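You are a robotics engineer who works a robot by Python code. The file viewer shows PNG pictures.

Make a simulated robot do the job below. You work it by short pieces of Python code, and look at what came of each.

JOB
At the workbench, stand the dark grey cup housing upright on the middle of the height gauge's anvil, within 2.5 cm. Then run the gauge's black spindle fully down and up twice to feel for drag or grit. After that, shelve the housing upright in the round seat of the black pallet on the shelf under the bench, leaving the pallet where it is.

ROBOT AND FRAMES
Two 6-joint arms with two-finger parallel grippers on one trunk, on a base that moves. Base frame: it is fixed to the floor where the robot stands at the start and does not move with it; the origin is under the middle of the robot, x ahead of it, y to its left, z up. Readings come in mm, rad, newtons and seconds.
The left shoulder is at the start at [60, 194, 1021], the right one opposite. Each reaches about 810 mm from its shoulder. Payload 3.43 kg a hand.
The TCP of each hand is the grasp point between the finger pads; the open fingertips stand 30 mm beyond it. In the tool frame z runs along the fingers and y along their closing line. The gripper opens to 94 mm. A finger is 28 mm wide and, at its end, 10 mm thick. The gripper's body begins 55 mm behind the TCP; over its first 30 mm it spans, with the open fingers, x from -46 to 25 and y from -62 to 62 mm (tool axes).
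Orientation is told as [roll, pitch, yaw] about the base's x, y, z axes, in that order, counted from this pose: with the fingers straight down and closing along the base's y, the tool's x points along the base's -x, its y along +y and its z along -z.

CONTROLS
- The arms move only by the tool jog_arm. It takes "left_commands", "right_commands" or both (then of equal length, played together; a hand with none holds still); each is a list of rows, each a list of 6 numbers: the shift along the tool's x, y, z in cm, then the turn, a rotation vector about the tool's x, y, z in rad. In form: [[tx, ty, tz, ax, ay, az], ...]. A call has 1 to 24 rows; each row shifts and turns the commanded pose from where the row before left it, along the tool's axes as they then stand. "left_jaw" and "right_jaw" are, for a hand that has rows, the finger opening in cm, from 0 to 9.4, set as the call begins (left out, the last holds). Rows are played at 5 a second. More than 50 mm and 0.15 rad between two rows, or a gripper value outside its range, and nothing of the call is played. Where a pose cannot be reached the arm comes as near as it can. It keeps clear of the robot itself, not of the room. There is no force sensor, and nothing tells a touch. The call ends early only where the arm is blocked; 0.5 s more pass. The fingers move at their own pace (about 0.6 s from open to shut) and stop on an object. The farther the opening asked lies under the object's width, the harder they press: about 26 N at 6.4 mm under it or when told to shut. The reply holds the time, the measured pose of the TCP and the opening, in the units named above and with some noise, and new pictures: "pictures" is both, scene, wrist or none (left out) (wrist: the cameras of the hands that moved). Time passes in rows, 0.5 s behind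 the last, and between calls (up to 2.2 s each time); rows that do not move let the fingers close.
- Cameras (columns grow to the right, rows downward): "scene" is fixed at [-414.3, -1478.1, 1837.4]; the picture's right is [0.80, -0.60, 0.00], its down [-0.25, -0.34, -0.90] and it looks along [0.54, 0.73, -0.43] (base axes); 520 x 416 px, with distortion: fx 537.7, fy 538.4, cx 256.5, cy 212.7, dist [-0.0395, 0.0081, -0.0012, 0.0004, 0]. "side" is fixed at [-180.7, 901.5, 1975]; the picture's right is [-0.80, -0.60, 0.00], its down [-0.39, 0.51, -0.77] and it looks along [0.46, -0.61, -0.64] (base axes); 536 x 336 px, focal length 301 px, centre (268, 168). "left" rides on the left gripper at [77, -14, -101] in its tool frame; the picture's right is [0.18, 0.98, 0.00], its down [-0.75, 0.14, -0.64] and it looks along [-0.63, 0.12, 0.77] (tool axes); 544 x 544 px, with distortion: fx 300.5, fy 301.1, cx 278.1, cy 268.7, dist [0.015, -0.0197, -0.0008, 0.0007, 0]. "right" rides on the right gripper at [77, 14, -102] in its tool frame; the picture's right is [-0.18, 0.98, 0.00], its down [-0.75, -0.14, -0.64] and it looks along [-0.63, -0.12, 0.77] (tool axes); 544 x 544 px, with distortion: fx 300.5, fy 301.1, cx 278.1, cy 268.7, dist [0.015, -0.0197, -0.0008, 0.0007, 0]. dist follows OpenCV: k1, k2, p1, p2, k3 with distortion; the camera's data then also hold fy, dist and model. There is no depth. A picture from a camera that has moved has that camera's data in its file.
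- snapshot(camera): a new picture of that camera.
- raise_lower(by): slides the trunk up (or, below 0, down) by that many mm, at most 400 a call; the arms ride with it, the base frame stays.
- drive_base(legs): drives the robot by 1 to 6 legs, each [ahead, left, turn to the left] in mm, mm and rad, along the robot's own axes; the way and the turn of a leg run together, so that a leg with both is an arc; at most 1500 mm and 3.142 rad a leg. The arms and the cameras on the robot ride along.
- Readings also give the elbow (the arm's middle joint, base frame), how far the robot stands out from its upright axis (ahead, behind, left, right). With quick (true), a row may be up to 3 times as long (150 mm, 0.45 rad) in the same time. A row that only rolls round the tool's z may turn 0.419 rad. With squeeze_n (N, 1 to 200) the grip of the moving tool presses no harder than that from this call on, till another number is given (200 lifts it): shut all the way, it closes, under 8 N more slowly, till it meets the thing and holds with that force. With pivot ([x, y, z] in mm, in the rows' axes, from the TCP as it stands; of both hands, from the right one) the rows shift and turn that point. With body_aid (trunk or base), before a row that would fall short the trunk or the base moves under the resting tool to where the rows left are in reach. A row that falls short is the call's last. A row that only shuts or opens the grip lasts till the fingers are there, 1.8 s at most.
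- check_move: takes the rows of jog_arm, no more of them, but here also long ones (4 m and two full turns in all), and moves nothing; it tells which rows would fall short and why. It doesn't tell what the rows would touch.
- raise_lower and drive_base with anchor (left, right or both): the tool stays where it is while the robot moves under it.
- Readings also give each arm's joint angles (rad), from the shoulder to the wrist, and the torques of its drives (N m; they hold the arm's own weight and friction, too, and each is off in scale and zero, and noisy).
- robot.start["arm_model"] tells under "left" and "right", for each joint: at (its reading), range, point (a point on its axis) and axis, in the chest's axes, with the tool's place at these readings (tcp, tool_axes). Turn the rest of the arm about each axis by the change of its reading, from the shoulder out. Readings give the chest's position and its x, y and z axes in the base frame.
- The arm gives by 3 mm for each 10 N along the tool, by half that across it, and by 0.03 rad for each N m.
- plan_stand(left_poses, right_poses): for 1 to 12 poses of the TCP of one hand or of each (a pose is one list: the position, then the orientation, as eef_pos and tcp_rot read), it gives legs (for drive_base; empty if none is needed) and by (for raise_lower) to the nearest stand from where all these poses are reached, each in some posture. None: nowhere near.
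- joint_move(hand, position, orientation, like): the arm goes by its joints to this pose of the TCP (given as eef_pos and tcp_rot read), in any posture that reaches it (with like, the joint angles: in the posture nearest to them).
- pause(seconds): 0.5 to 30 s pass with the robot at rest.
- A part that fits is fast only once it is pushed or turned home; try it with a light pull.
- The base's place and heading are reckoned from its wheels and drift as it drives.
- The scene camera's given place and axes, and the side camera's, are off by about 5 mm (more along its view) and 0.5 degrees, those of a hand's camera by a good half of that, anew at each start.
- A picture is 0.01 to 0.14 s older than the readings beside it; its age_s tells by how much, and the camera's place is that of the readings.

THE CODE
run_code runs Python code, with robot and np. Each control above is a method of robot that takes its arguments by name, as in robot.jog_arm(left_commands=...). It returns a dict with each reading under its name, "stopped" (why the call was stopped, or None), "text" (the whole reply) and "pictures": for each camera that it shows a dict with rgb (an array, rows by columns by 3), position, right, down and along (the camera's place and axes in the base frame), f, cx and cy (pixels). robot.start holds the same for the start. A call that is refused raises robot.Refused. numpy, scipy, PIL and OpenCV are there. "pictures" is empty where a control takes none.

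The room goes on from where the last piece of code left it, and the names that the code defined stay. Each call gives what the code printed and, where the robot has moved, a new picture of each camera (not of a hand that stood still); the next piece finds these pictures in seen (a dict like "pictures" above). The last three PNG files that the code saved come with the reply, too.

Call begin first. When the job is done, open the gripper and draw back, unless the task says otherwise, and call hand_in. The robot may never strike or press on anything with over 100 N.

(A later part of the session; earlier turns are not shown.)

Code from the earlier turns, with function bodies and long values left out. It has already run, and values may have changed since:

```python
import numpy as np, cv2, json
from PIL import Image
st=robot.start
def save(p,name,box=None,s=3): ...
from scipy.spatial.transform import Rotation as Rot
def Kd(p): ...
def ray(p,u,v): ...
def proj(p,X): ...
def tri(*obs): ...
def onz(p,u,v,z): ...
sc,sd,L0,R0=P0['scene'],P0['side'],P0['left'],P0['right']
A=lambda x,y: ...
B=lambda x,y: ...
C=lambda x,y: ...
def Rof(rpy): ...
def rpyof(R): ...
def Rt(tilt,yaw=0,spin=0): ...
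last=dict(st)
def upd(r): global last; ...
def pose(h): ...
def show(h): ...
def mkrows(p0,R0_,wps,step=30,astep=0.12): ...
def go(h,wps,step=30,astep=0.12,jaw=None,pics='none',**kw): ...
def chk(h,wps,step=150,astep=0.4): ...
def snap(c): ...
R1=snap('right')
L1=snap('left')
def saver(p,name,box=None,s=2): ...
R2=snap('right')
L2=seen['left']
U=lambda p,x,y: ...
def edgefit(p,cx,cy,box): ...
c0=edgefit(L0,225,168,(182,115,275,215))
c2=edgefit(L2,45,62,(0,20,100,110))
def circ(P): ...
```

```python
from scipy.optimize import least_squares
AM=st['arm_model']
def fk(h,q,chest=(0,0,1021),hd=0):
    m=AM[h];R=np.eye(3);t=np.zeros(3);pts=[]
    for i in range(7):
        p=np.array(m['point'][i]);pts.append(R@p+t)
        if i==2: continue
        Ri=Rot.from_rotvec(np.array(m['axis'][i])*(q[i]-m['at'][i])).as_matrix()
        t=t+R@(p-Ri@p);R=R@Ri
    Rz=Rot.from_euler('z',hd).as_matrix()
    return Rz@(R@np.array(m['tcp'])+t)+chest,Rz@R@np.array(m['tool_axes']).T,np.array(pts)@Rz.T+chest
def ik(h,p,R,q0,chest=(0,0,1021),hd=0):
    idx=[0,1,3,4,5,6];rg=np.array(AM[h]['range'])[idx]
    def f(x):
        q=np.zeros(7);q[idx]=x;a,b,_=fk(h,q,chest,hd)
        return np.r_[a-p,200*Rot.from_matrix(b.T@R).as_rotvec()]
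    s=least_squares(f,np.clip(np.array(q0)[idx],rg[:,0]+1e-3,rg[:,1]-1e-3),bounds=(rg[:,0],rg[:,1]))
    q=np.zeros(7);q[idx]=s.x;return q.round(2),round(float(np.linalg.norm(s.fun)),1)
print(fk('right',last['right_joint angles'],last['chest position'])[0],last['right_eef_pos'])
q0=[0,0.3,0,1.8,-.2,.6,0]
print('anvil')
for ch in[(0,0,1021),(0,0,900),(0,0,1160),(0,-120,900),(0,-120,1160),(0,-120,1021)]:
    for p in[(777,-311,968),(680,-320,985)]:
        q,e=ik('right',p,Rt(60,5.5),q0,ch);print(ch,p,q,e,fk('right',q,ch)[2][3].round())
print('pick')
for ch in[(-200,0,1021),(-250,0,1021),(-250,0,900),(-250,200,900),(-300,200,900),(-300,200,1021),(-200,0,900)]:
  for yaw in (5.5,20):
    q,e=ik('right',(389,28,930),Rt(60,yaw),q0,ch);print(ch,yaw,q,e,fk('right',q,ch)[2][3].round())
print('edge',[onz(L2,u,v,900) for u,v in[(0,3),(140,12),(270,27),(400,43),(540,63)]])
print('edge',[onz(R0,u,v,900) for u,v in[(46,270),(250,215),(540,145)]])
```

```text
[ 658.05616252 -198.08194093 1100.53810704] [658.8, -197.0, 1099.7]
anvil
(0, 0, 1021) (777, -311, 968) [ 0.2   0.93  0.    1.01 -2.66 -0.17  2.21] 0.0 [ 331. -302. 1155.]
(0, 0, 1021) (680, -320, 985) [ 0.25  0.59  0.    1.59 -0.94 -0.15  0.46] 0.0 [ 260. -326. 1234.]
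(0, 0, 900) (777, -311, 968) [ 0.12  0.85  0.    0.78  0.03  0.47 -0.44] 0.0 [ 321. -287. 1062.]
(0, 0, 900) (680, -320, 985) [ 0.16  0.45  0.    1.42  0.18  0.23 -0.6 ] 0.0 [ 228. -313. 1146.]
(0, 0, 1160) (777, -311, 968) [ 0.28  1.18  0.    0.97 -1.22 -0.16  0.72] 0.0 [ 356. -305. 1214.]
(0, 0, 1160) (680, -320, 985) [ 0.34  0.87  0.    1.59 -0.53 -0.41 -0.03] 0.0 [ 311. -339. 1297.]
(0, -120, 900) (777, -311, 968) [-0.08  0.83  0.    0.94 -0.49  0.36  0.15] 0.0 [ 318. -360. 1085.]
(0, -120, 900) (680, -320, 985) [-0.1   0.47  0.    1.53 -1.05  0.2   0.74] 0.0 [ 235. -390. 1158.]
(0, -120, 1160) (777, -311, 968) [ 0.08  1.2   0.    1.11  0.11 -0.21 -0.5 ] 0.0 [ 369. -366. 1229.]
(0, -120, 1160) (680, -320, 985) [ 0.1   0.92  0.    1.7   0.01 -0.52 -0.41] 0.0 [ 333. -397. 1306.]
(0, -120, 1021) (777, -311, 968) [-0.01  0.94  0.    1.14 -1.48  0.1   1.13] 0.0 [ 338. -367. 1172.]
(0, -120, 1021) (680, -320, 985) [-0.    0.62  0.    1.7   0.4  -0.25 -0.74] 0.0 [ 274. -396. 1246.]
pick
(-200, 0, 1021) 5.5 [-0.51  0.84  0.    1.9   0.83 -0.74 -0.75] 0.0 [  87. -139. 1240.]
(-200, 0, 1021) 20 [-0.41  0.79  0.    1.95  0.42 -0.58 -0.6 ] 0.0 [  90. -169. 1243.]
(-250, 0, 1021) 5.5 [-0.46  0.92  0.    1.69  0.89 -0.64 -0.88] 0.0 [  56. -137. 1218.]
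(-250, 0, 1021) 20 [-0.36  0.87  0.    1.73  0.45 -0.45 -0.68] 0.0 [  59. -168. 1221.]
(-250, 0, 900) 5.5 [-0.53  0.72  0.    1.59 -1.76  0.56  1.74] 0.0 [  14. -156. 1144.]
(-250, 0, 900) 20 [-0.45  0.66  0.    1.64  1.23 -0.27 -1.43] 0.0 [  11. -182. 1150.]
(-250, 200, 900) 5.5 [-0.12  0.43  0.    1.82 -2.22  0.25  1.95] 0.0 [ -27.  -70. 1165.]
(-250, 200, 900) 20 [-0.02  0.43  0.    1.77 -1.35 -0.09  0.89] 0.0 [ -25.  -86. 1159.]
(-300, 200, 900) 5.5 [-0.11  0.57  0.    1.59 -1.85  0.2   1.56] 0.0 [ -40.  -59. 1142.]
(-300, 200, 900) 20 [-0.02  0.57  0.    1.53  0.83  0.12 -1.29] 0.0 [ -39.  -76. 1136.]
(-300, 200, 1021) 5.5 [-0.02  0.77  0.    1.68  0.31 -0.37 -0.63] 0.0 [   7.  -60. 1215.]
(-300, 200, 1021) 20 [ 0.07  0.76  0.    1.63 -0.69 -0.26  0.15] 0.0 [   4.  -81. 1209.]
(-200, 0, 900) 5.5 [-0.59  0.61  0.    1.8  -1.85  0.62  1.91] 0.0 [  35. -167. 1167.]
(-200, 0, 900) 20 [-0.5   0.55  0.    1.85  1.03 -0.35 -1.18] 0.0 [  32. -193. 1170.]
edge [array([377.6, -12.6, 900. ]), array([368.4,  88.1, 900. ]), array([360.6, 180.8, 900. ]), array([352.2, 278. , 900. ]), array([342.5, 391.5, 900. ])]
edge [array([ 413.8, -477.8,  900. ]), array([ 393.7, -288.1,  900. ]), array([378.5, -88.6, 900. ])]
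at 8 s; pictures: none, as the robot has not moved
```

```python
for cz in(880,840,800):
    print('cz',cz)
    for ch,p,R in[((0,0,cz),(777,-311,968),Rt(60,5.5)),((0,0,cz),(680,-320,985),Rt(60,5.5)),((0,0,cz),(600,-320,1050),Rt(60,5.5)),((0,0,cz),(780,-311,1165),Rt(50,5.5)),((0,0,cz),(780,-311,1165),Rt(30,5.5)),
        ((-300,150,cz),(389,28,930),Rt(60,5.5)),((-300,150,cz),(330,22,965),Rt(60,5.5)),((-350,150,cz),(389,28,930),Rt(60,5.5)),((-350,150,cz),(330,22,965),Rt(60,5.5)),((-350,150,cz),(389,28,1030),Rt(60,5.5))]:
        q,e=ik('right',p,R,q0,ch);print(ch,p,q,e,fk('right',q,ch)[2][3].round())
save(seen['scene'],'a.png',(0,120,330,416),3.5)
print(last['stands out'])
```

```text
cz 880
(0, 0, 880) (777, -311, 968) [ 0.11  0.85  0.    0.69  0.01  0.55 -0.41] 0.0 [ 321. -285. 1043.]
(0, 0, 880) (680, -320, 985) [ 0.14  0.43  0.    1.37  0.1   0.29 -0.52] 0.0 [ 223. -310. 1130.]
(0, 0, 880) (600, -320, 1050) [ 0.11  0.15  0.    1.56  0.01  0.38 -0.41] 0.0 [ 142. -309. 1168.]
(0, 0, 880) (780, -311, 1165) [-0.03  0.83  0.    0.23 -0.19  0.94 -0.24] 78.9 [ 319. -252. 1060.]
(0, 0, 880) (780, -311, 1165) [-0.06  0.82  0.    0.23 -0.3   1.13 -0.2 ] 125.2 [ 316. -246. 1065.]
(-300, 150, 880) (389, 28, 930) [-0.23  0.59  0.    1.54 -1.62  0.29  1.39] 0.0 [ -39.  -84. 1127.]
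(-300, 150, 880) (330, 22, 965) [-0.27  0.39  0.    1.75 -1.62  0.33  1.41] 0.0 [ -92. -102. 1158.]
(-350, 150, 880) (389, 28, 930) [-0.2   0.75  0.    1.25 -1.18  0.29  0.92] 0.0 [ -52.  -71. 1093.]
(-350, 150, 880) (330, 22, 965) [-0.24  0.53  0.    1.52 -1.35  0.31  1.11] 0.0 [-104.  -90. 1137.]
(-350, 150, 880) (389, 28, 1030) [-0.27  0.73  0.    0.96 -0.67  0.54  0.39] 0.0 [ -60.  -58. 1103.]
cz 840
(0, 0, 840) (777, -311, 968) [ 0.09  0.94  0.    0.38 -0.03  0.77 -0.37] 0.0 [ 337. -273.  981.]
(0, 0, 840) (680, -320, 985) [ 0.11  0.42  0.    1.25  0.01  0.42 -0.41] 0.0 [ 221. -306. 1094.]
(0, 0, 840) (600, -320, 1050) [ 0.07  0.15  0.    1.43 -0.06  0.51 -0.33] 0.0 [ 142. -306. 1129.]
(0, 0, 840) (780, -311, 1165) [-0.05  0.79  0.    0.23 -0.21  0.93 -0.23] 96.2 [ 311. -251. 1032.]
(0, 0, 840) (780, -311, 1165) [-0.08  0.78  0.    0.23 -0.32  1.11 -0.19] 142.4 [ 308. -245. 1037.]
(-300, 150, 840) (389, 28, 930) [-0.25  0.56  0.    1.46 -1.26  0.33  1.02] 0.0 [ -47.  -84. 1093.]
(-300, 150, 840) (330, 22, 965) [-0.31  0.35  0.    1.66 -1.27  0.37  1.06] 0.0 [-105. -102. 1125.]
(-350, 150, 840) (389, 28, 930) [-0.23  0.73  0.    1.16 -0.92  0.37  0.65] 0.0 [ -58.  -67. 1060.]
(-350, 150, 840) (330, 22, 965) [-0.27  0.5   0.    1.42 -1.05  0.38  0.81] 0.0 [-113.  -89. 1104.]
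(-350, 150, 840) (389, 28, 1030) [-0.29  0.76  0.    0.75 -0.56  0.69  0.26] 0.0 [ -55.  -50. 1058.]
cz 800
(0, 0, 800) (777, -311, 968) [ 0.06  0.96  0.    0.23 -0.05  0.86 -0.35] 11.1 [ 341. -263.  939.]
(0, 0, 800) (680, -320, 985) [ 0.08  0.43  0.    1.11 -0.05  0.55 -0.35] 0.0 [ 224. -301. 1054.]
(0, 0, 800) (600, -320, 1050) [ 0.04  0.17  0.    1.26 -0.1   0.66 -0.29] 0.0 [ 148. -303. 1088.]
(0, 0, 800) (780, -311, 1165) [-0.07  0.76  0.    0.23 -0.23  0.9  -0.21] 114.5 [ 304. -249. 1000.]
(0, 0, 800) (780, -311, 1165) [-0.1   0.75  0.    0.23 -0.33  1.09 -0.19] 160.5 [ 302. -243. 1005.]
(-300, 150, 800) (389, 28, 930) [-0.28  0.54  0.    1.36 -0.99  0.41  0.75] 0.0 [ -54.  -82. 1058.]
(-300, 150, 800) (330, 22, 965) [-0.34  0.34  0.    1.55 -1.02  0.45  0.8 ] 0.0 [-109. -100. 1087.]
(-350, 150, 800) (389, 28, 930) [-0.26  0.72  0.    1.04 -0.74  0.48  0.46] 0.0 [ -62.  -62. 1024.]
(-350, 150, 800) (330, 22, 965) [-0.3   0.5   0.    1.3  -0.85  0.48  0.59] 0.0 [-115.  -84. 1066.]
(-350, 150, 800) (389, 28, 1030) [-0.32  0.96  0.    0.23 -0.44  0.99  0.07] 0.6 [-23. -14. 975.]
[720.0, 303.0, 356.0, 355.0]
at 8 s; pictures: a.png
```

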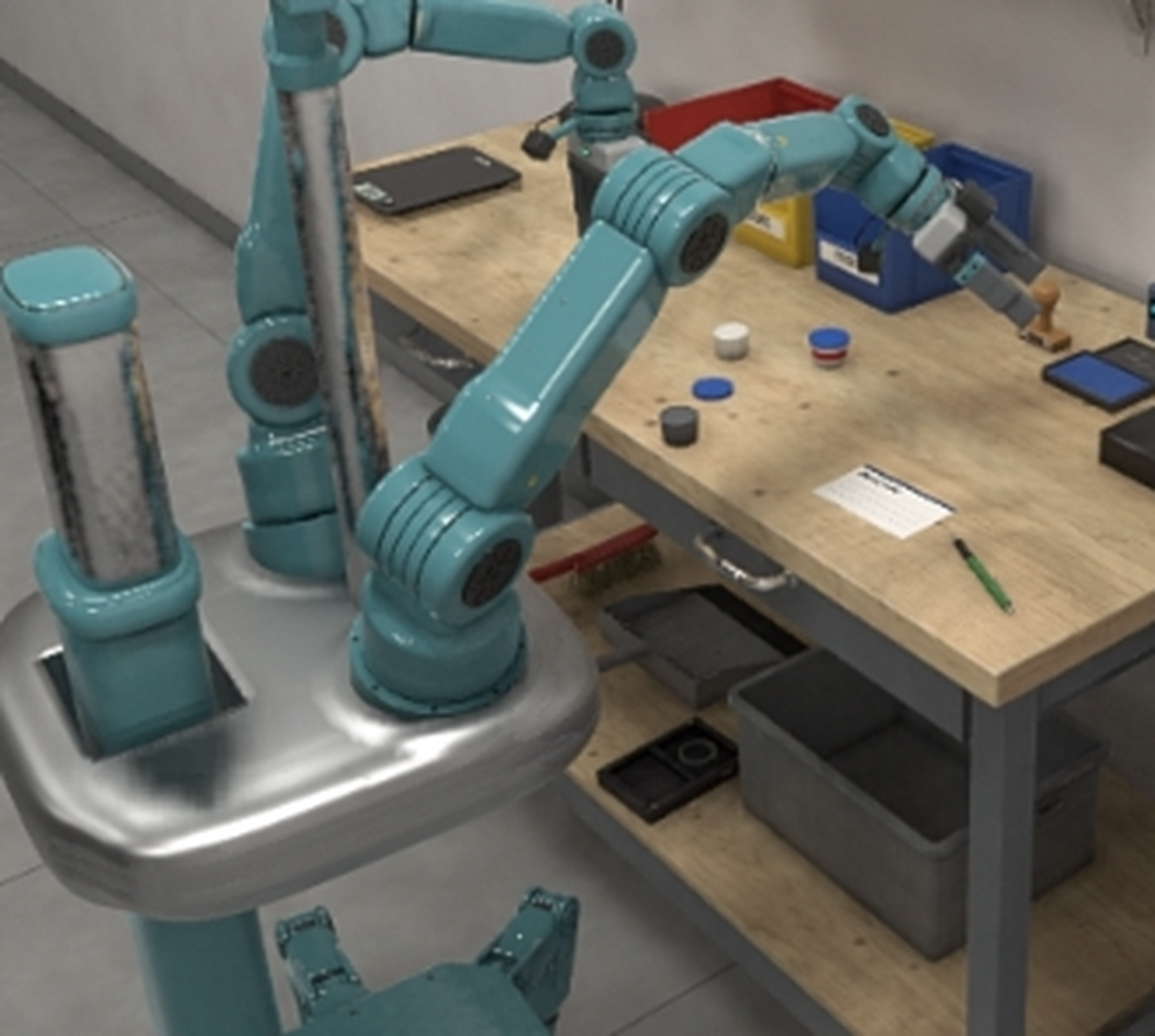

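```python
go('right',[((580,-260,1190),Rt(50,5.5))],step=40)
go('left',[((360,260,1200),Rt(0))],step=40)
r=upd(robot.drive_base(legs=[[-330,130,0]]))
r=upd(robot.raise_lower(by=-140))
print(r['text'])
```

```text
right t 9.4 [582.3, -261.1, 1190.7] [0.003, -0.869, 0.091] w 93.9 q [-0.075, 0.15, 0.0, 1.538, -0.37, 0.616, 0.028] tau [-4.02, -9.0, 0.5, -6.36, -0.07, -0.85, 0.04] elb [139.4, -294.2, 1315.4]
left t 10.8 [359.5, 260.1, 1201.4] [-0.001, -0.004, 0.004] w 94.1 q [-0.229, -0.012, 0.0, 1.471, -0.346, 1.749, 0.182] tau [-1.74, -4.06, 0.2, -5.96, -0.03, 0.09, 0.02] elb [92.4, 294.9, 1323.8]
clock: 18.5
left_eef_pos: [31.2, 388.2, 1059.8]
left_tcp_rot: [-0.002, -0.001, 0.0]
left_gripper_width: 94.1
left_joint angles: [-0.23, -0.01, 0.0, 1.473, -0.346, 1.751, 0.183]
left_joint torques: [-1.06, -4.68, 0.3, -5.23, 0.06, -0.04, -0.04]
left_elbow: [-233.6, 428.3, 1183.2]
right_eef_pos: [249.7, -133.0, 1051.1]
right_tcp_rot: [0.0, -0.867, 0.085]
right_gripper_width: 93.9
right_joint angles: [-0.075, 0.154, 0.0, 1.532, -0.372, 0.621, 0.03]
right_joint torques: [-2.93, -8.29, 0.5, -6.49, -0.09, -1.05, 0.05]
right_elbow: [-189.5, -164.4, 1171.8]
trunk travel left (down, up): [-310.0, 280.0]
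robot x, y, heading: [-327.9, 132.1, -0.005]
stands out: [618.0, 303.0, 362.0, 356.0]
chest position: [-330.2, 130.6, 882.0]
chest axes: [[1.0, -0.0056, 0.0003], [0.0056, 1.0, 0.0], [-0.0003, 0.0, 1.0]]
at 18 s; pictures: scene, right, left, side
```

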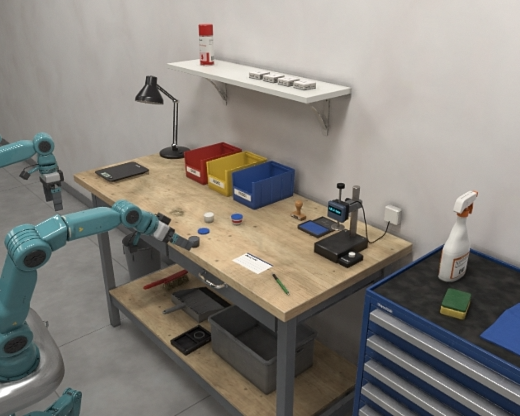

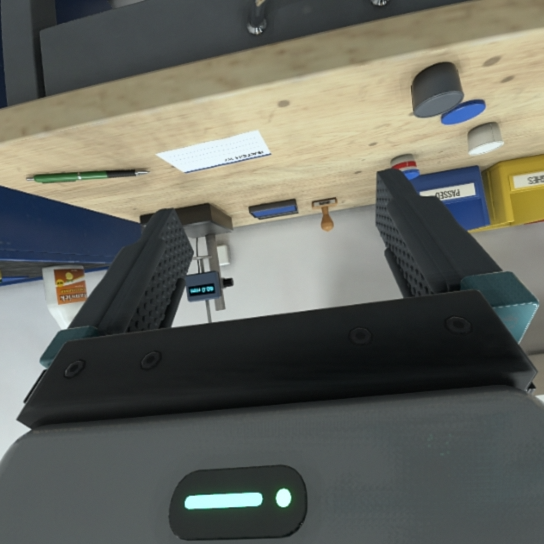

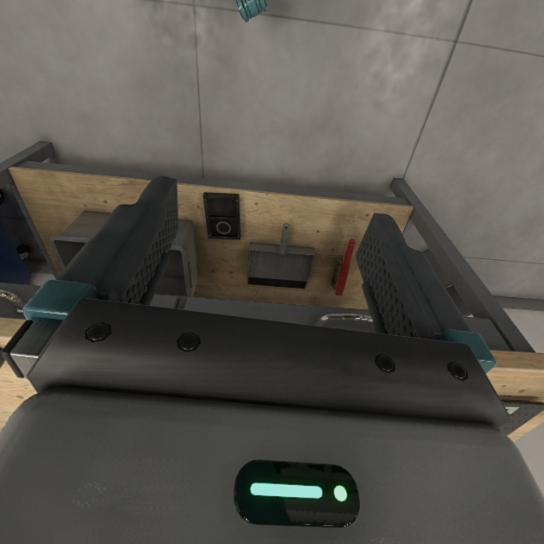

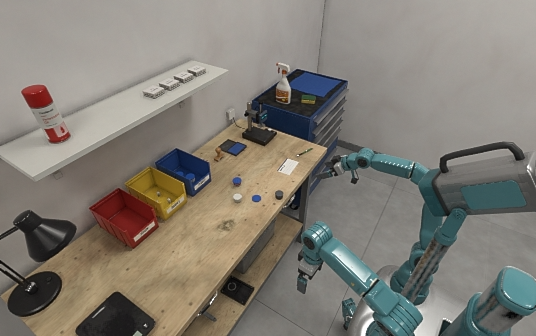

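```python
L3=seen['left'];R3=seen['right'];S3=seen['scene'];D3=seen['side']
go('right',[((310,20,990),Rt(60,5.5))],step=30)
R4=snap('right')
def drawcirc(im,p,c,r,z,col,box,s):
    t=np.linspace(0,2*np.pi,60)
    uv=proj(p,np.c_[c[0]+r*np.cos(t),c[1]+r*np.sin(t),np.full(60,z)])
    uv=((uv-np.array(box[:2])+.5)*s-.5)
    cv2.polylines(im,[np.round(uv).astype(np.int32)],True,col,1,cv2.LINE_AA)
def overlay(p,name,box,s,circs=(),segs=(),gamma=1):
    a=np.asarray(p['rgb']).astype(float)
    a=(255*(a/255)**gamma).astype(np.uint8)
    im=np.array(Image.fromarray(a).crop(box).resize((int((box[2]-box[0])*s),int((box[3]-box[1])*s)),Image.LANCZOS))
    for c,r,z in circs: drawcirc(im,p,c,r,z,(255,0,0),box,s)
    for a_,b_ in segs:
        uv=(proj(p,np.linspace(a_,b_,10))-np.array(box[:2])+.5)*s-.5
        cv2.polylines(im,[np.round(uv).astype(np.int32)],False,(0,255,0),1,cv2.LINE_AA)
    Image.fromarray(im).save(name)
cup=np.array([407.3,30])
u,v=proj(R4,[*cup,915]).astype(int);print(u,v)
overlay(R4,'a.png',(u-70,v-70,u+70,v+70),7,[(cup,20,930),(cup,20,900)])
u,v=proj(R3,[*cup,915]).astype(int)
overlay(R3,'b.png',(u-70,v-70,u+70,v+70),7,[(cup,20,930),(cup,20,900)])
```

```text
right t 20.2 [308.7, 19.8, 991.1] [0.003, -1.052, 0.092] w 93.9 q [-0.328, 0.417, 0.0, 1.644, -1.388, 0.375, 1.196] tau [-4.99, -11.16, 0.41, -6.68, -0.37, -0.44, -0.01] elb [-115.8, -111.9, 1159.1]
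273 132
at 20 s; pictures: scene, right, side, a.png, b.png
```

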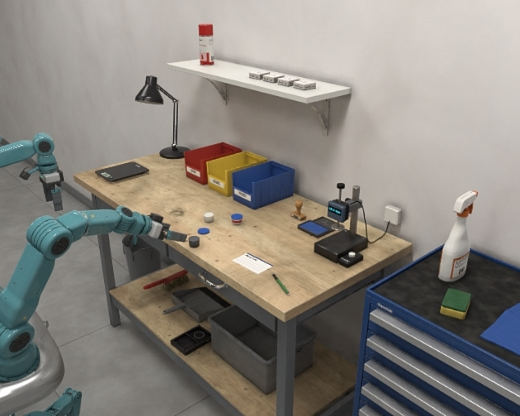

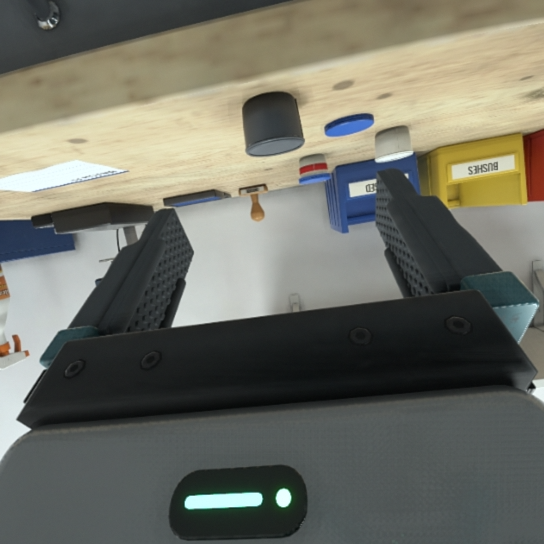

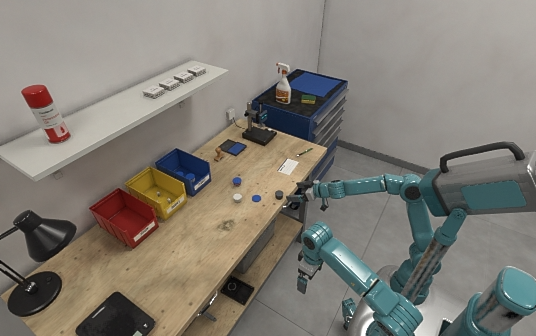

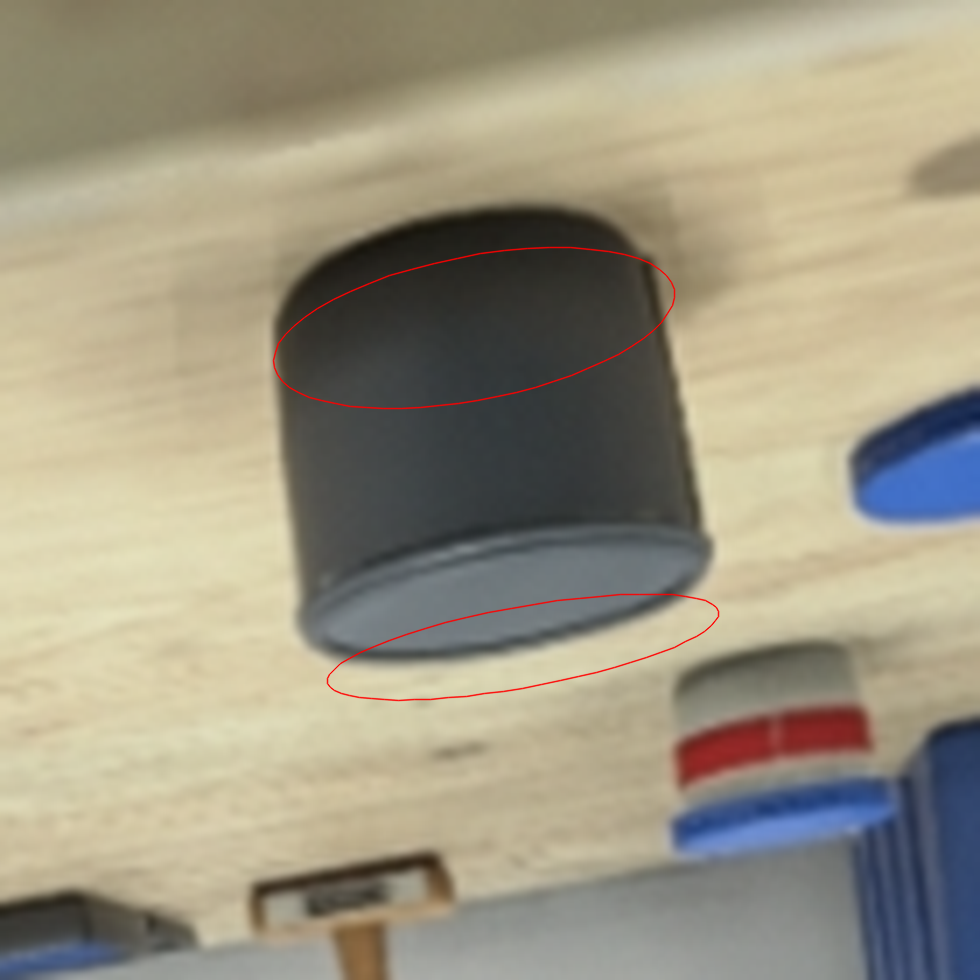

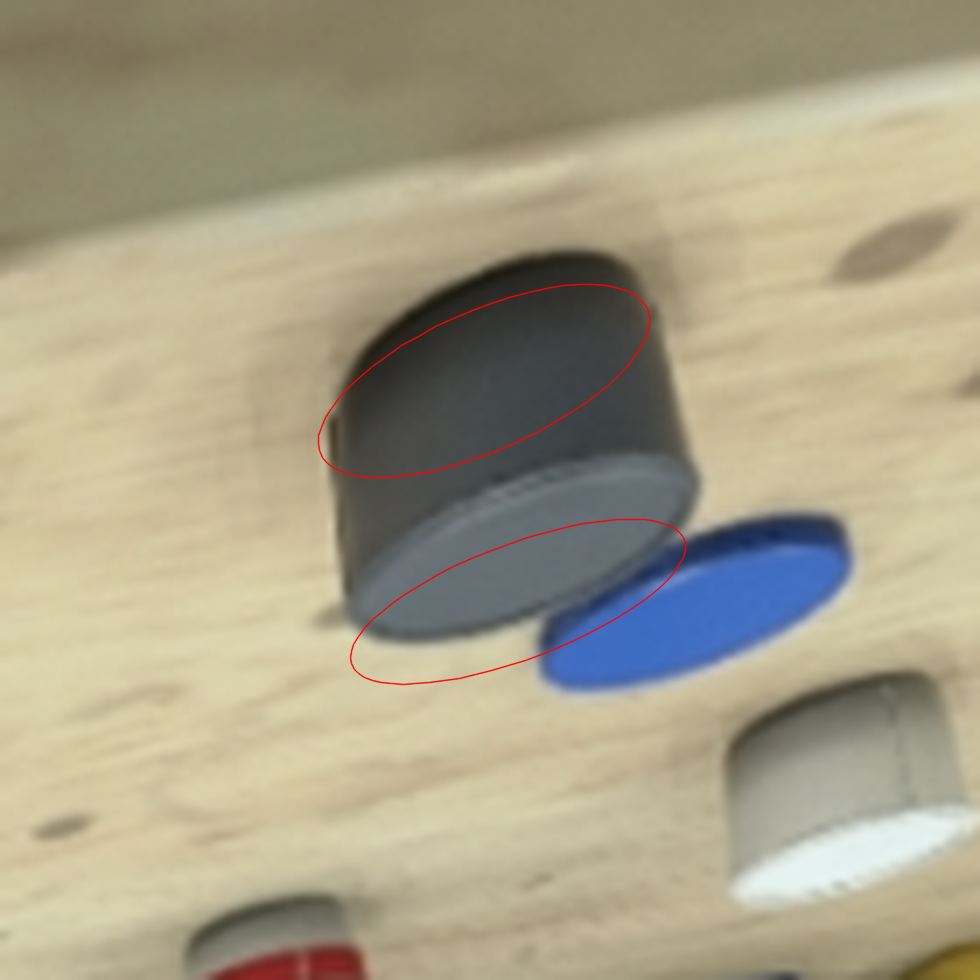

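```python
def Z(p,c,s):  # mapper for overlay crops
    u,v=proj(p,[*cup,915]).astype(int)
    return lambda x,y:(u-70+(x+.5)/s-.5,v-70+(y+.5)/s-.5)
m4=Z(R4,cup,7);m3=Z(R3,cup,7)
e4=[m4(*q) for q in[(297,622),(320,650),(400,662),(500,650),(600,622),(680,588),(713,548),(680,523),(600,520),(500,533),(400,560),(330,590)]]
e3=[m3(*q) for q in[(345,607),(370,637),(420,644),(500,630),(600,588),(670,537),(700,487),(670,455),(620,452),(520,478),(420,528),(370,568)]]
def resid(p,pts,c,r,z):
    t=np.linspace(0,2*np.pi,1441)
    uv=proj(p,np.c_[c[0]+r*np.cos(t),c[1]+r*np.sin(t),np.full(len(t),z)])
    return np.array([np.min(np.linalg.norm(uv-q,axis=1)) for q in np.array(pts)])
s=least_squares(lambda x:np.r_[resid(R4,e4,x[:2],x[3],x[2]),resid(R3,e3,x[:2],x[3],x[2])],[405,30,926,20],diff_step=1e-4);print(s.x,np.abs(s.fun).mean())
s=least_squares(lambda x:resid(R4,e4,x[:2],20,x[2]),[405,30,926],diff_step=1e-4);print(s.x,np.abs(s.fun).mean())
print('knot',tri((R3,493,61.5),(R4,343,85)),'was 400.3,79.3,902.4')
print('blue',tri((R3,463.5,112.5),(R4,349.5,127)))
p,R=pose('right')
T=lambda x,y,z:p+R@np.array([x,y,z])
segs=[]
for y in(-47,47):
    segs+=[(T(14,y,30),T(-14,y,30)),(T(14,y,30),T(14,y,-20)),(T(-14,y,30),T(-14,y,-20))]
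overlay(R4,'a.png',(100,140,460,340),3.5,segs=segs)
```

```text
[402.46610501  28.99756599 925.52811238  21.36500265] 0.565439841928238
[386.34836338  28.53454266 929.0582082 ] 0.7137249508366477
knot (array([392.9,  78. , 898.3]), [0.4, 0.4]) was 400.3,79.3,902.4
blue (array([482.4, 102.7, 901.9]), [0.6, 0.6])
at 20 s; pictures: a.png
```

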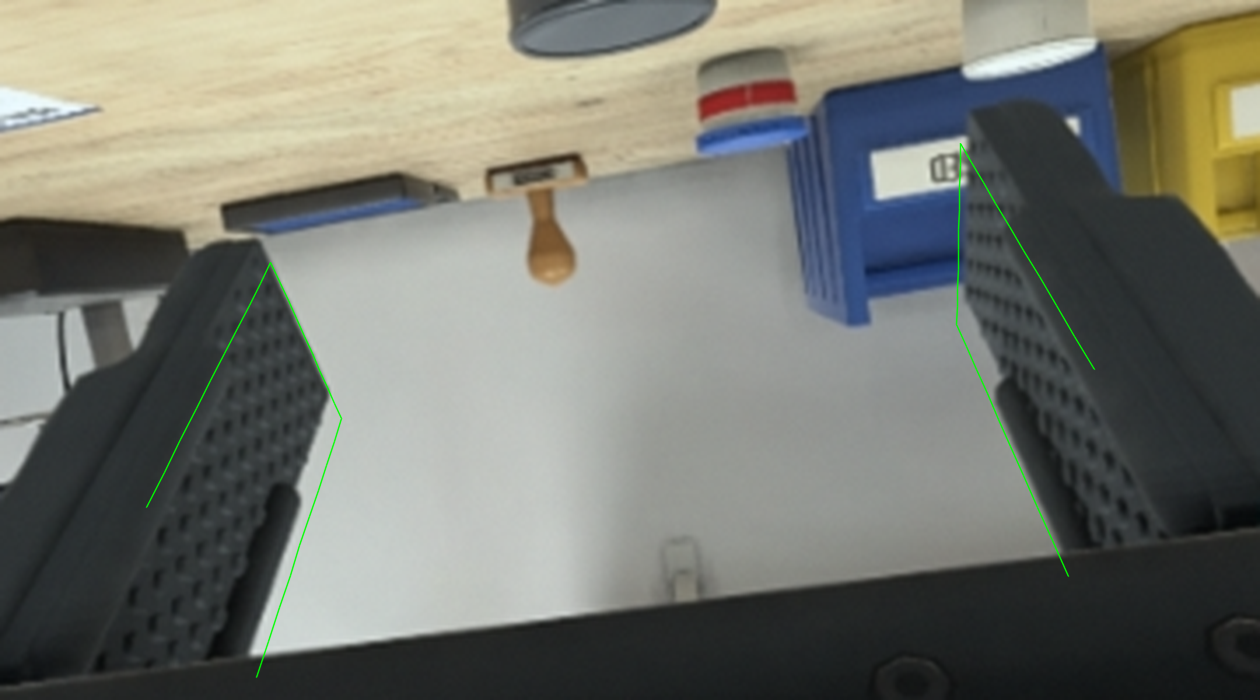

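```python
CAL={'left':np.zeros(6),'right':np.zeros(6)}
def cal(p,h,x=None):
    x=CAL[h] if x is None else x
    M=np.array([p['right'],p['down'],p['along']]).T
    q=dict(p);q['position']=np.array(p['position'])+M@x[:3]
    M2=M@Rot.from_rotvec(x[3:]).as_matrix()
    q['right'],q['down'],q['along']=M2.T;return q
tips={'right':[((14,-47,30),(173.2,208.1)),((-14,-47,30),(193.5,252.9)),((14,47,30),(376.4,171.8)),((-14,47,30),(375.5,224.6))],
      'left':[((14,-47,30),(176.5,178.8)),((-14,-47,30),(177.8,229.5)),((14,47,30),(373.5,213.2)),((-14,47,30),(355.5,255.5))]}
ref={'right':(R0,np.array(st['right_eef_pos']),Rof(st['right_tcp_rot'])),'left':(L0,np.array(st['left_eef_pos']),Rof(st['left_tcp_rot']))}
for h in tips:
    P,p,R=ref[h]
    print(h,[(proj(P,p+R@np.array(a))-b).round(1) for a,b in tips[h]])
    def f(x):
        q=cal(P,h,x)
        return np.r_[np.concatenate([proj(q,p+R@np.array(a))-b for a,b in tips[h]])/1.5,x[:3]/3,x[3:]/0.005]
    s=least_squares(f,np.zeros(6),x_scale=[1,1,1,.002,.002,.002]);CAL[h]=s.x;print(s.x.round(4),(s.fun[:8]*1.5).round(1))
cR=lambda p:cal(p,'right');cL=lambda p:cal(p,'left')
s=least_squares(lambda x:np.r_[resid(cR(R4),e4,x[:2],x[3],x[2]),resid(cR(R3),e3,x[:2],x[3],x[2])],[405,30,926,20],diff_step=1e-4);print(s.x,np.abs(s.fun).mean())
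print('knot',tri((cR(R3),493,61.5),(cR(R4),343,85)),tri((cL(L0),306.5,156),(cL(L2),131,62)))
for z in(926,930,934):
    print(z,circ(np.array([onz(cL(L0),*q,z) for q in c0])),circ(np.array([onz(cL(L2),*q,z) for q in c2])))
for n,a,b in [('screwL',(667,350),(812,297)),('screwR',(489,389),(655,400)),('FL',(709,72),(467,132)),('FR',(346,174),(307,338)),('BL',(692,354),(864,274)),
 ('foot top c',(575,424),(558,488)),('disp TL',(692,625),(594,717)),('disp BR',(507,592),(481,680)),('rod top',(636,845),(619,930)),('head BL',(683,482),(603,558)),('head BR',(492,517),(470,612))]:
    print(n,tri(U(cR(R1),*a),U(cR(R2),*b)))
```

```text
right [array([5.4, 2.2]), array([5.1, 1.8]), array([-3.6,  4.2]), array([-3.6,  2.9])]
[ 4.0030e-01  1.6830e-01  5.7835e+00 -8.0000e-04  5.0000e-04 -0.0000e+00] [ 0.3 -0.8  1.3  0.7 -0.5 -0.5 -0.9  0.8]
left [array([ 3.2, -1.5]), array([ 3.2, -0.5]), array([ 1.8, -1.8]), array([-0.1,  0.5])]
[ 9.3490e-01 -6.5410e-01  1.0165e+00 -3.0000e-04  1.0000e-04  1.0000e-03] [ 0.2 -0.7  0.6  0.5  0.5 -1.  -1.4  1.4]
[406.67854501  28.74451833 927.05573275  21.24697527] 0.6461741109637764
knot (array([398.3,  78.1, 899.4]), [0.0, 0.0]) (array([400.3,  80.3, 901.1]), [0.1, 0.1])
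926 (array([408.3,  30.8]), np.float64(20.1), np.float64(0.19)) (array([407.9,  29.3]), np.float64(20.2), np.float64(0.3))
930 (array([406.6,  31.2]), np.float64(19.6), np.float64(0.18)) (array([407. ,  31.8]), np.float64(19.9), np.float64(0.3))
934 (array([404.9,  31.7]), np.float64(19.1), np.float64(0.17)) (array([406.2,  34.2]), np.float64(19.6), np.float64(0.29))
screwL (array([ 873.3, -263.4,  942.8]), [0.0, 0.0])
screwR (array([ 881.4, -342.8,  942.2]), [0.0, 0.0])
FL (array([ 723.6, -264.2,  942.8]), [0.3, 0.3])
FR (array([ 735.3, -367.6,  940.6]), [1.5, 1.5])
BL (array([ 886.8, -250.5,  939. ]), [1.0, 1.0])
foot top c (array([ 784.6, -310.7, 1004. ]), [0.3, 0.3])
disp TL (array([ 759.8, -284.7, 1081.9]), [0.4, 0.4])
disp BR (array([ 766.4, -340.6, 1060.4]), [0.9, 0.9])
rod top (array([ 784.1, -310.7, 1147.7]), [0.9, 0.9])
head BL (array([ 767.4, -280.1, 1036.4]), [0.8, 0.8])
head BR (array([ 766.7, -342. , 1036.5]), [0.2, 0.2])
at 20 s; pictures: none, as the robot has not moved
```

```python
cup=np.array([406.8,29.0]);Rg=Rt(60,5.5);fw=np.array([np.cos(np.radians(5.5)),np.sin(np.radians(5.5)),0]);lf=np.array([-fw[1],fw[0],0]);up=np.array([0,0,1.])
G=np.r_[cup,931]-18*fw
go('right',[(G-50*Rg[:,2],Rg)],step=20,jaw=7.5)
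go('right',[(G+3*up,Rg)],step=10)
R5=snap('right')
overlay(cR(R5),'a.png',(150,120,400,320),4.5,[(cup,20,930),(cup,19,900)])
save(snap('scene'),'b.png',(140,200,240,280),9)
```

```text
right t 21.3 [346.9, 23.1, 955.3] [0.001, -1.05, 0.096] w 75.0 q [-0.284, 0.557, 0.0, 1.541, -1.485, 0.333, 1.276] tau [-5.22, -12.72, 0.39, -6.36, -0.42, -0.3, 0.04] elb [-78.3, -99.6, 1136.3]
right t 22.8 [389.0, 26.7, 932.7] [0.0, -1.041, 0.096] w 75.0 q [-0.255, 0.705, 0.0, 1.351, -1.344, 0.314, 1.114] tau [-5.55, -14.49, 0.47, -6.33, -0.36, -0.52, 0.04] elb [-41.6, -88.0, 1109.0]
at 23 s; pictures: scene, right, side, a.png, b.png
```

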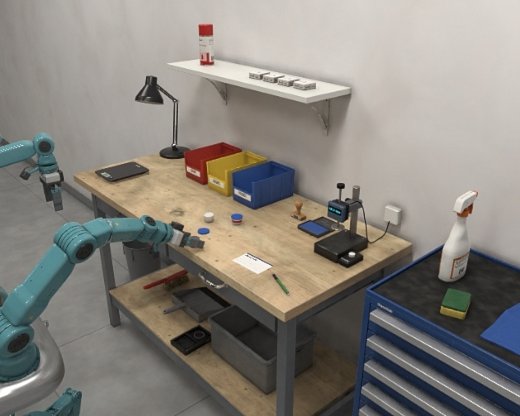

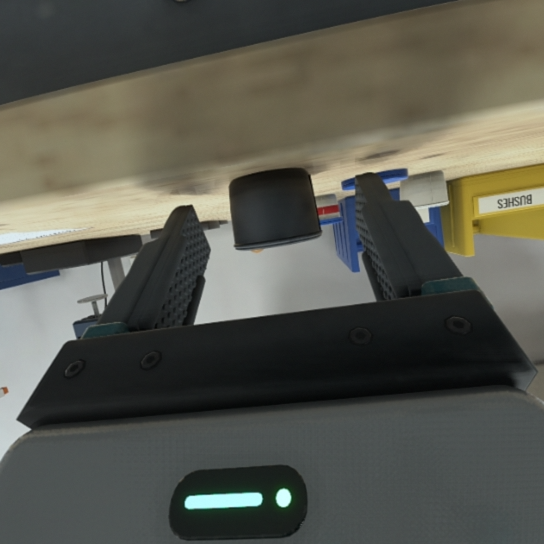

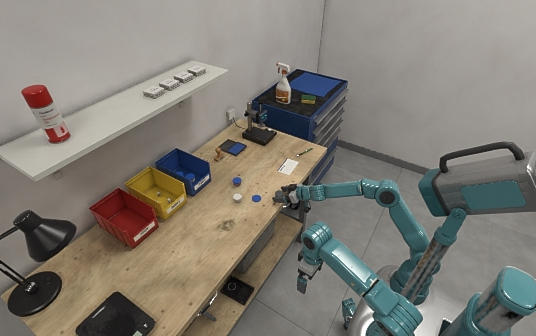

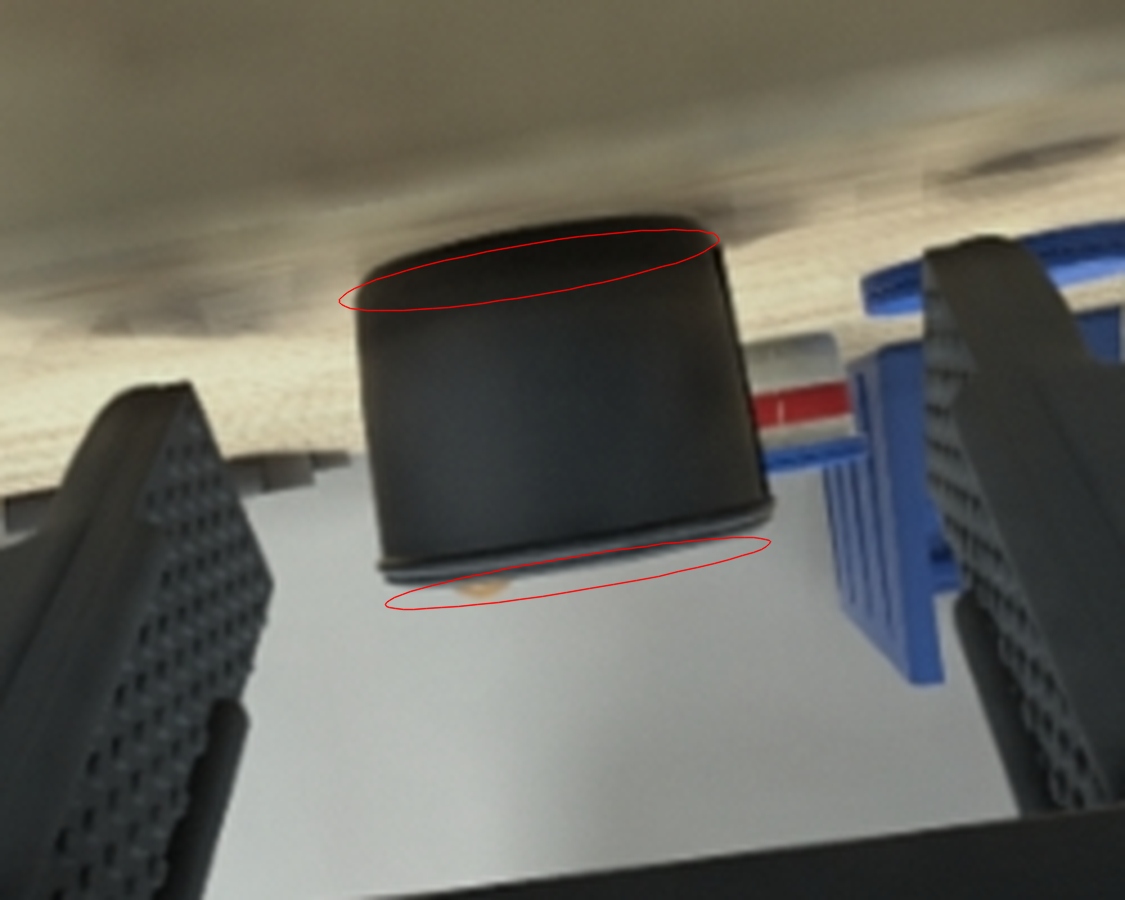

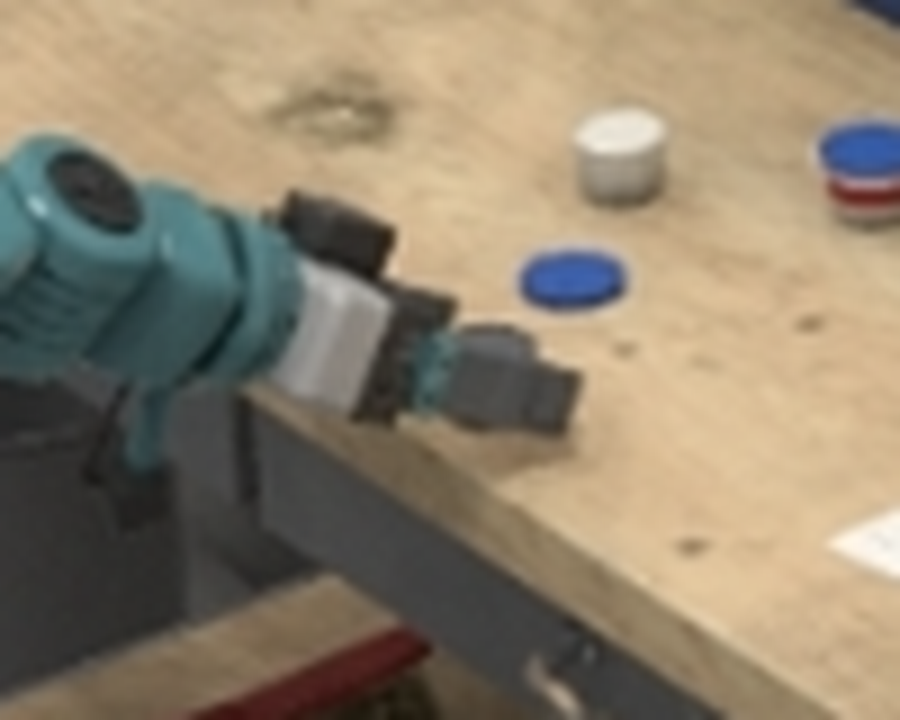

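```python
def nudge(h,d,n=1,**kw):
    p,R=pose(h);row=[*(R.T@np.array(d,float)/10/n),0,0,0]
    r=upd(robot.jog_arm(**{h+'_commands':[[float(x) for x in row]]*n},**kw));show(h);return r
def jaw(h,w,n=5,**kw):
    r=upd(robot.jog_arm(**{h+'_commands':[[0]*6]*n,h+'_jaw':w},**kw));show(h);return r
nudge('right',(0.5,0,-3),2)
jaw('right',0,7,squeeze_n=16)
Gp=pose('right');R6=snap('right')
nudge('right',(0,0,40),4)
R7=snap('right')
save(R6,'a.png',(150,120,400,320),4);save(R7,'b.png',(150,120,400,320),4)
```

```text
right t 23.6 [389.4, 28.2, 929.0] [0.001, -1.041, 0.094] w 75.0 q [-0.253, 0.712, 0.0, 1.351, -1.365, 0.312, 1.136] tau [-5.35, -14.04, 0.37, -6.44, -0.37, -0.52, 0.04] elb [-42.0, -85.3, 1108.0]
right t 26.3 [389.3, 28.1, 929.0] [0.003, -1.042, 0.093] w 39.7 q [-0.253, 0.712, 0.0, 1.351, -1.365, 0.312, 1.136] tau [-5.63, -14.19, 0.39, -6.63, -0.28, -0.44, 0.02] elb [-42.0, -85.3, 1108.0]
right t 27.6 [388.8, 28.0, 969.0] [0.003, -1.042, 0.094] w 39.7 q [-0.279, 0.682, 0.0, 1.267, -1.077, 0.374, 0.841] tau [-5.79, -14.28, 0.44, -7.01, -0.34, -0.69, 0.03] elb [-48.3, -83.0, 1113.6]
at 28 s; pictures: scene, right, side, a.png, b.png
```

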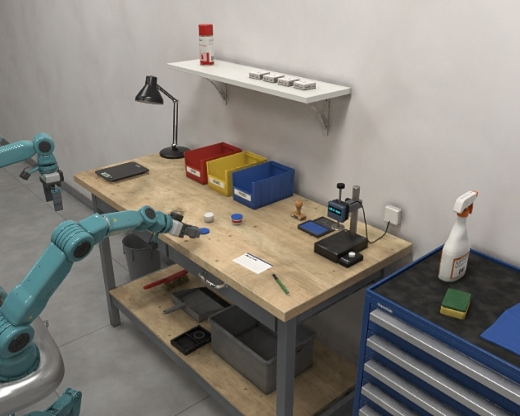

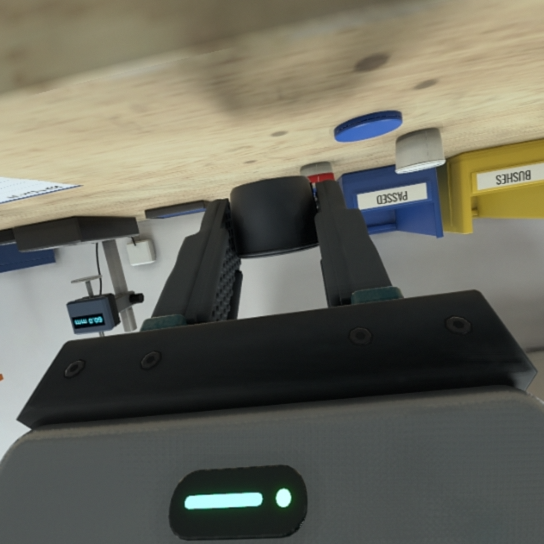

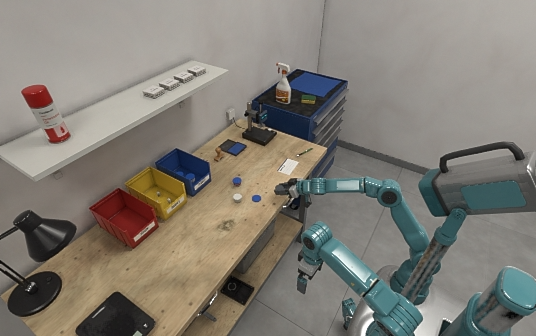

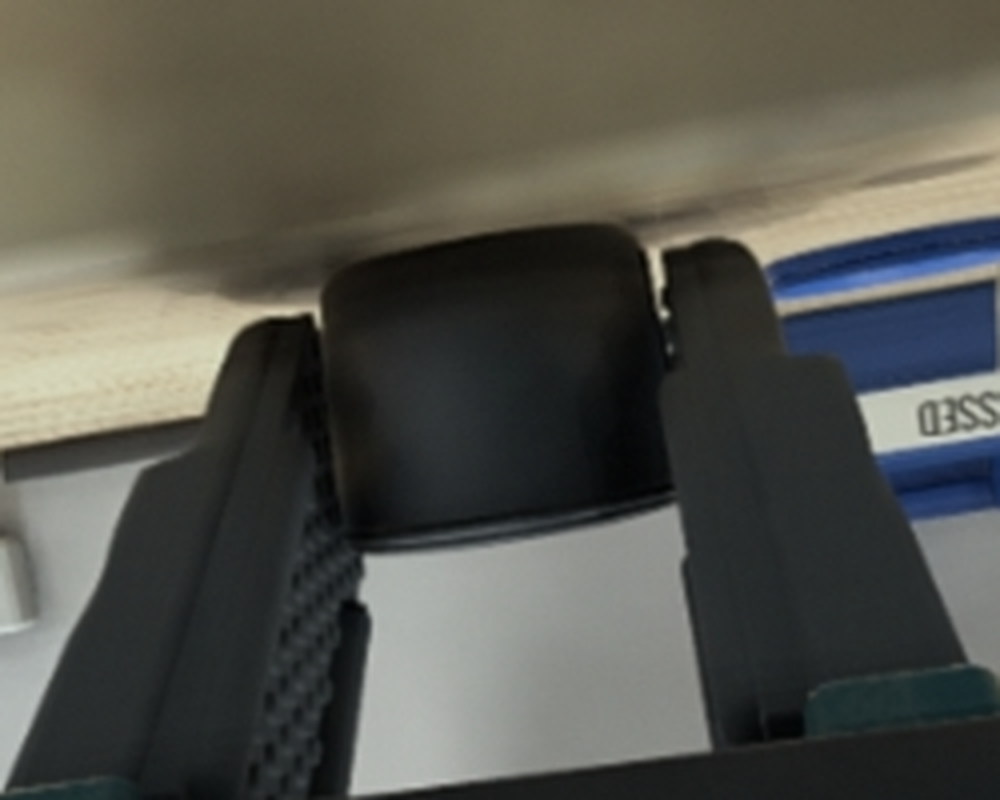

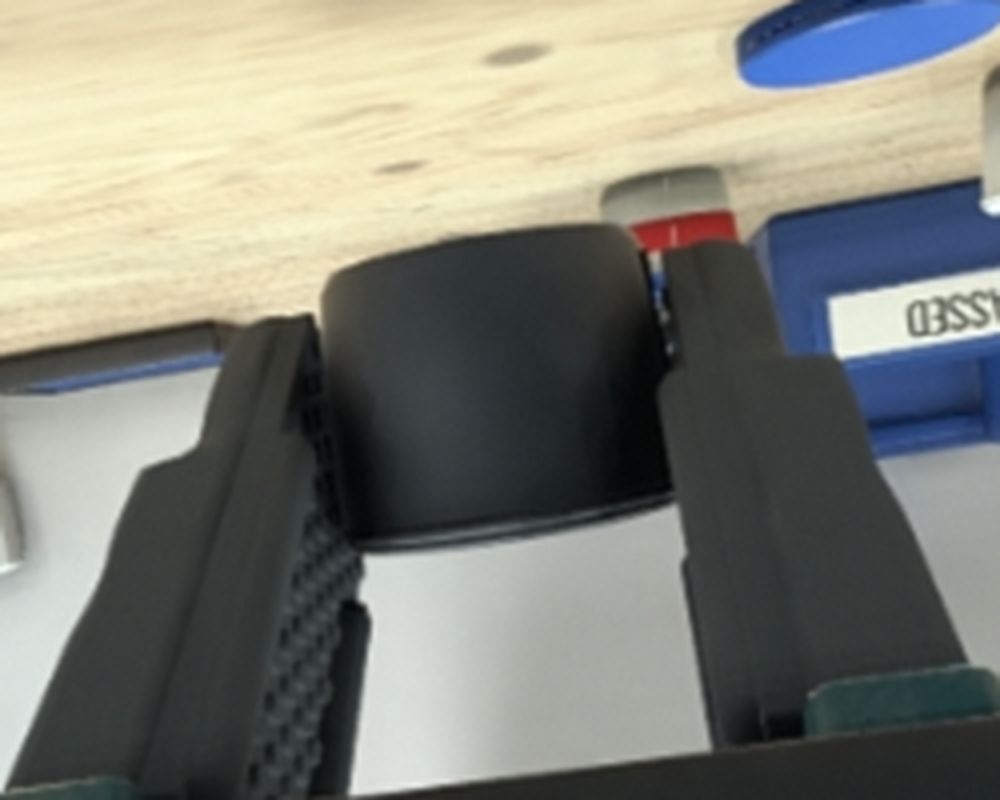

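```python
go('right',[((375,20,1020),Rg),((290,-190,1040),Rg)],step=25)
r=upd(robot.drive_base(legs=[[330,-130,0]]));print(r['text'])
R8=snap('right')
sp=np.array([784.5,-310.7])
overlay(cR(R8),'a.png',(130,30,430,330),3.5,[(sp,24,1004),(sp,24,1000),(sp,13,1148)],[((723.6,-264.2,941),(735.3,-367.6,941)),((723.6,-264.2,941),(886.8,-250.5,941))])
```

```text
right t 30.9 [290.9, -191.4, 1041.4] [-0.007, -1.05, 0.106] w 39.7 q [0.113, 0.222, 0.0, 1.501, 0.028, 0.37, -0.442] tau [-3.6, -10.95, 0.39, -6.58, 0.28, -1.08, -0.02] elb [-165.0, -180.9, 1162.2]
clock: 36.4
left_eef_pos: [367.4, 252.6, 1061.2]
left_tcp_rot: [0.002, 0.0, -0.007]
left_gripper_width: 94.1
left_joint angles: [-0.229, -0.01, 0.0, 1.473, -0.346, 1.751, 0.185]
left_joint torques: [-1.07, -4.33, 0.17, -5.64, 0.02, 0.03, -0.06]
left_elbow: [99.8, 291.0, 1183.8]
right_eef_pos: [622.0, -329.9, 1041.5]
right_tcp_rot: [-0.006, -1.049, 0.098]
right_gripper_width: 39.7
right_joint angles: [0.113, 0.222, 0.0, 1.501, 0.028, 0.372, -0.44]
right_joint torques: [-3.73, -10.47, 0.41, -6.76, 0.28, -0.99, -0.06]
right_elbow: [162.8, -315.1, 1165.2]
trunk travel left (down, up): [-310.0, 280.0]
robot x, y, heading: [3.7, -3.8, -0.012]
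stands out: [658.0, 311.0, 362.0, 387.0]
chest position: [4.0, -1.7, 881.1]
chest axes: [[0.9999, -0.0125, -0.0002], [0.0125, 0.9999, 0.0003], [0.0002, -0.0003, 1.0]]
at 36 s; pictures: scene, right, left, side, a.png
```

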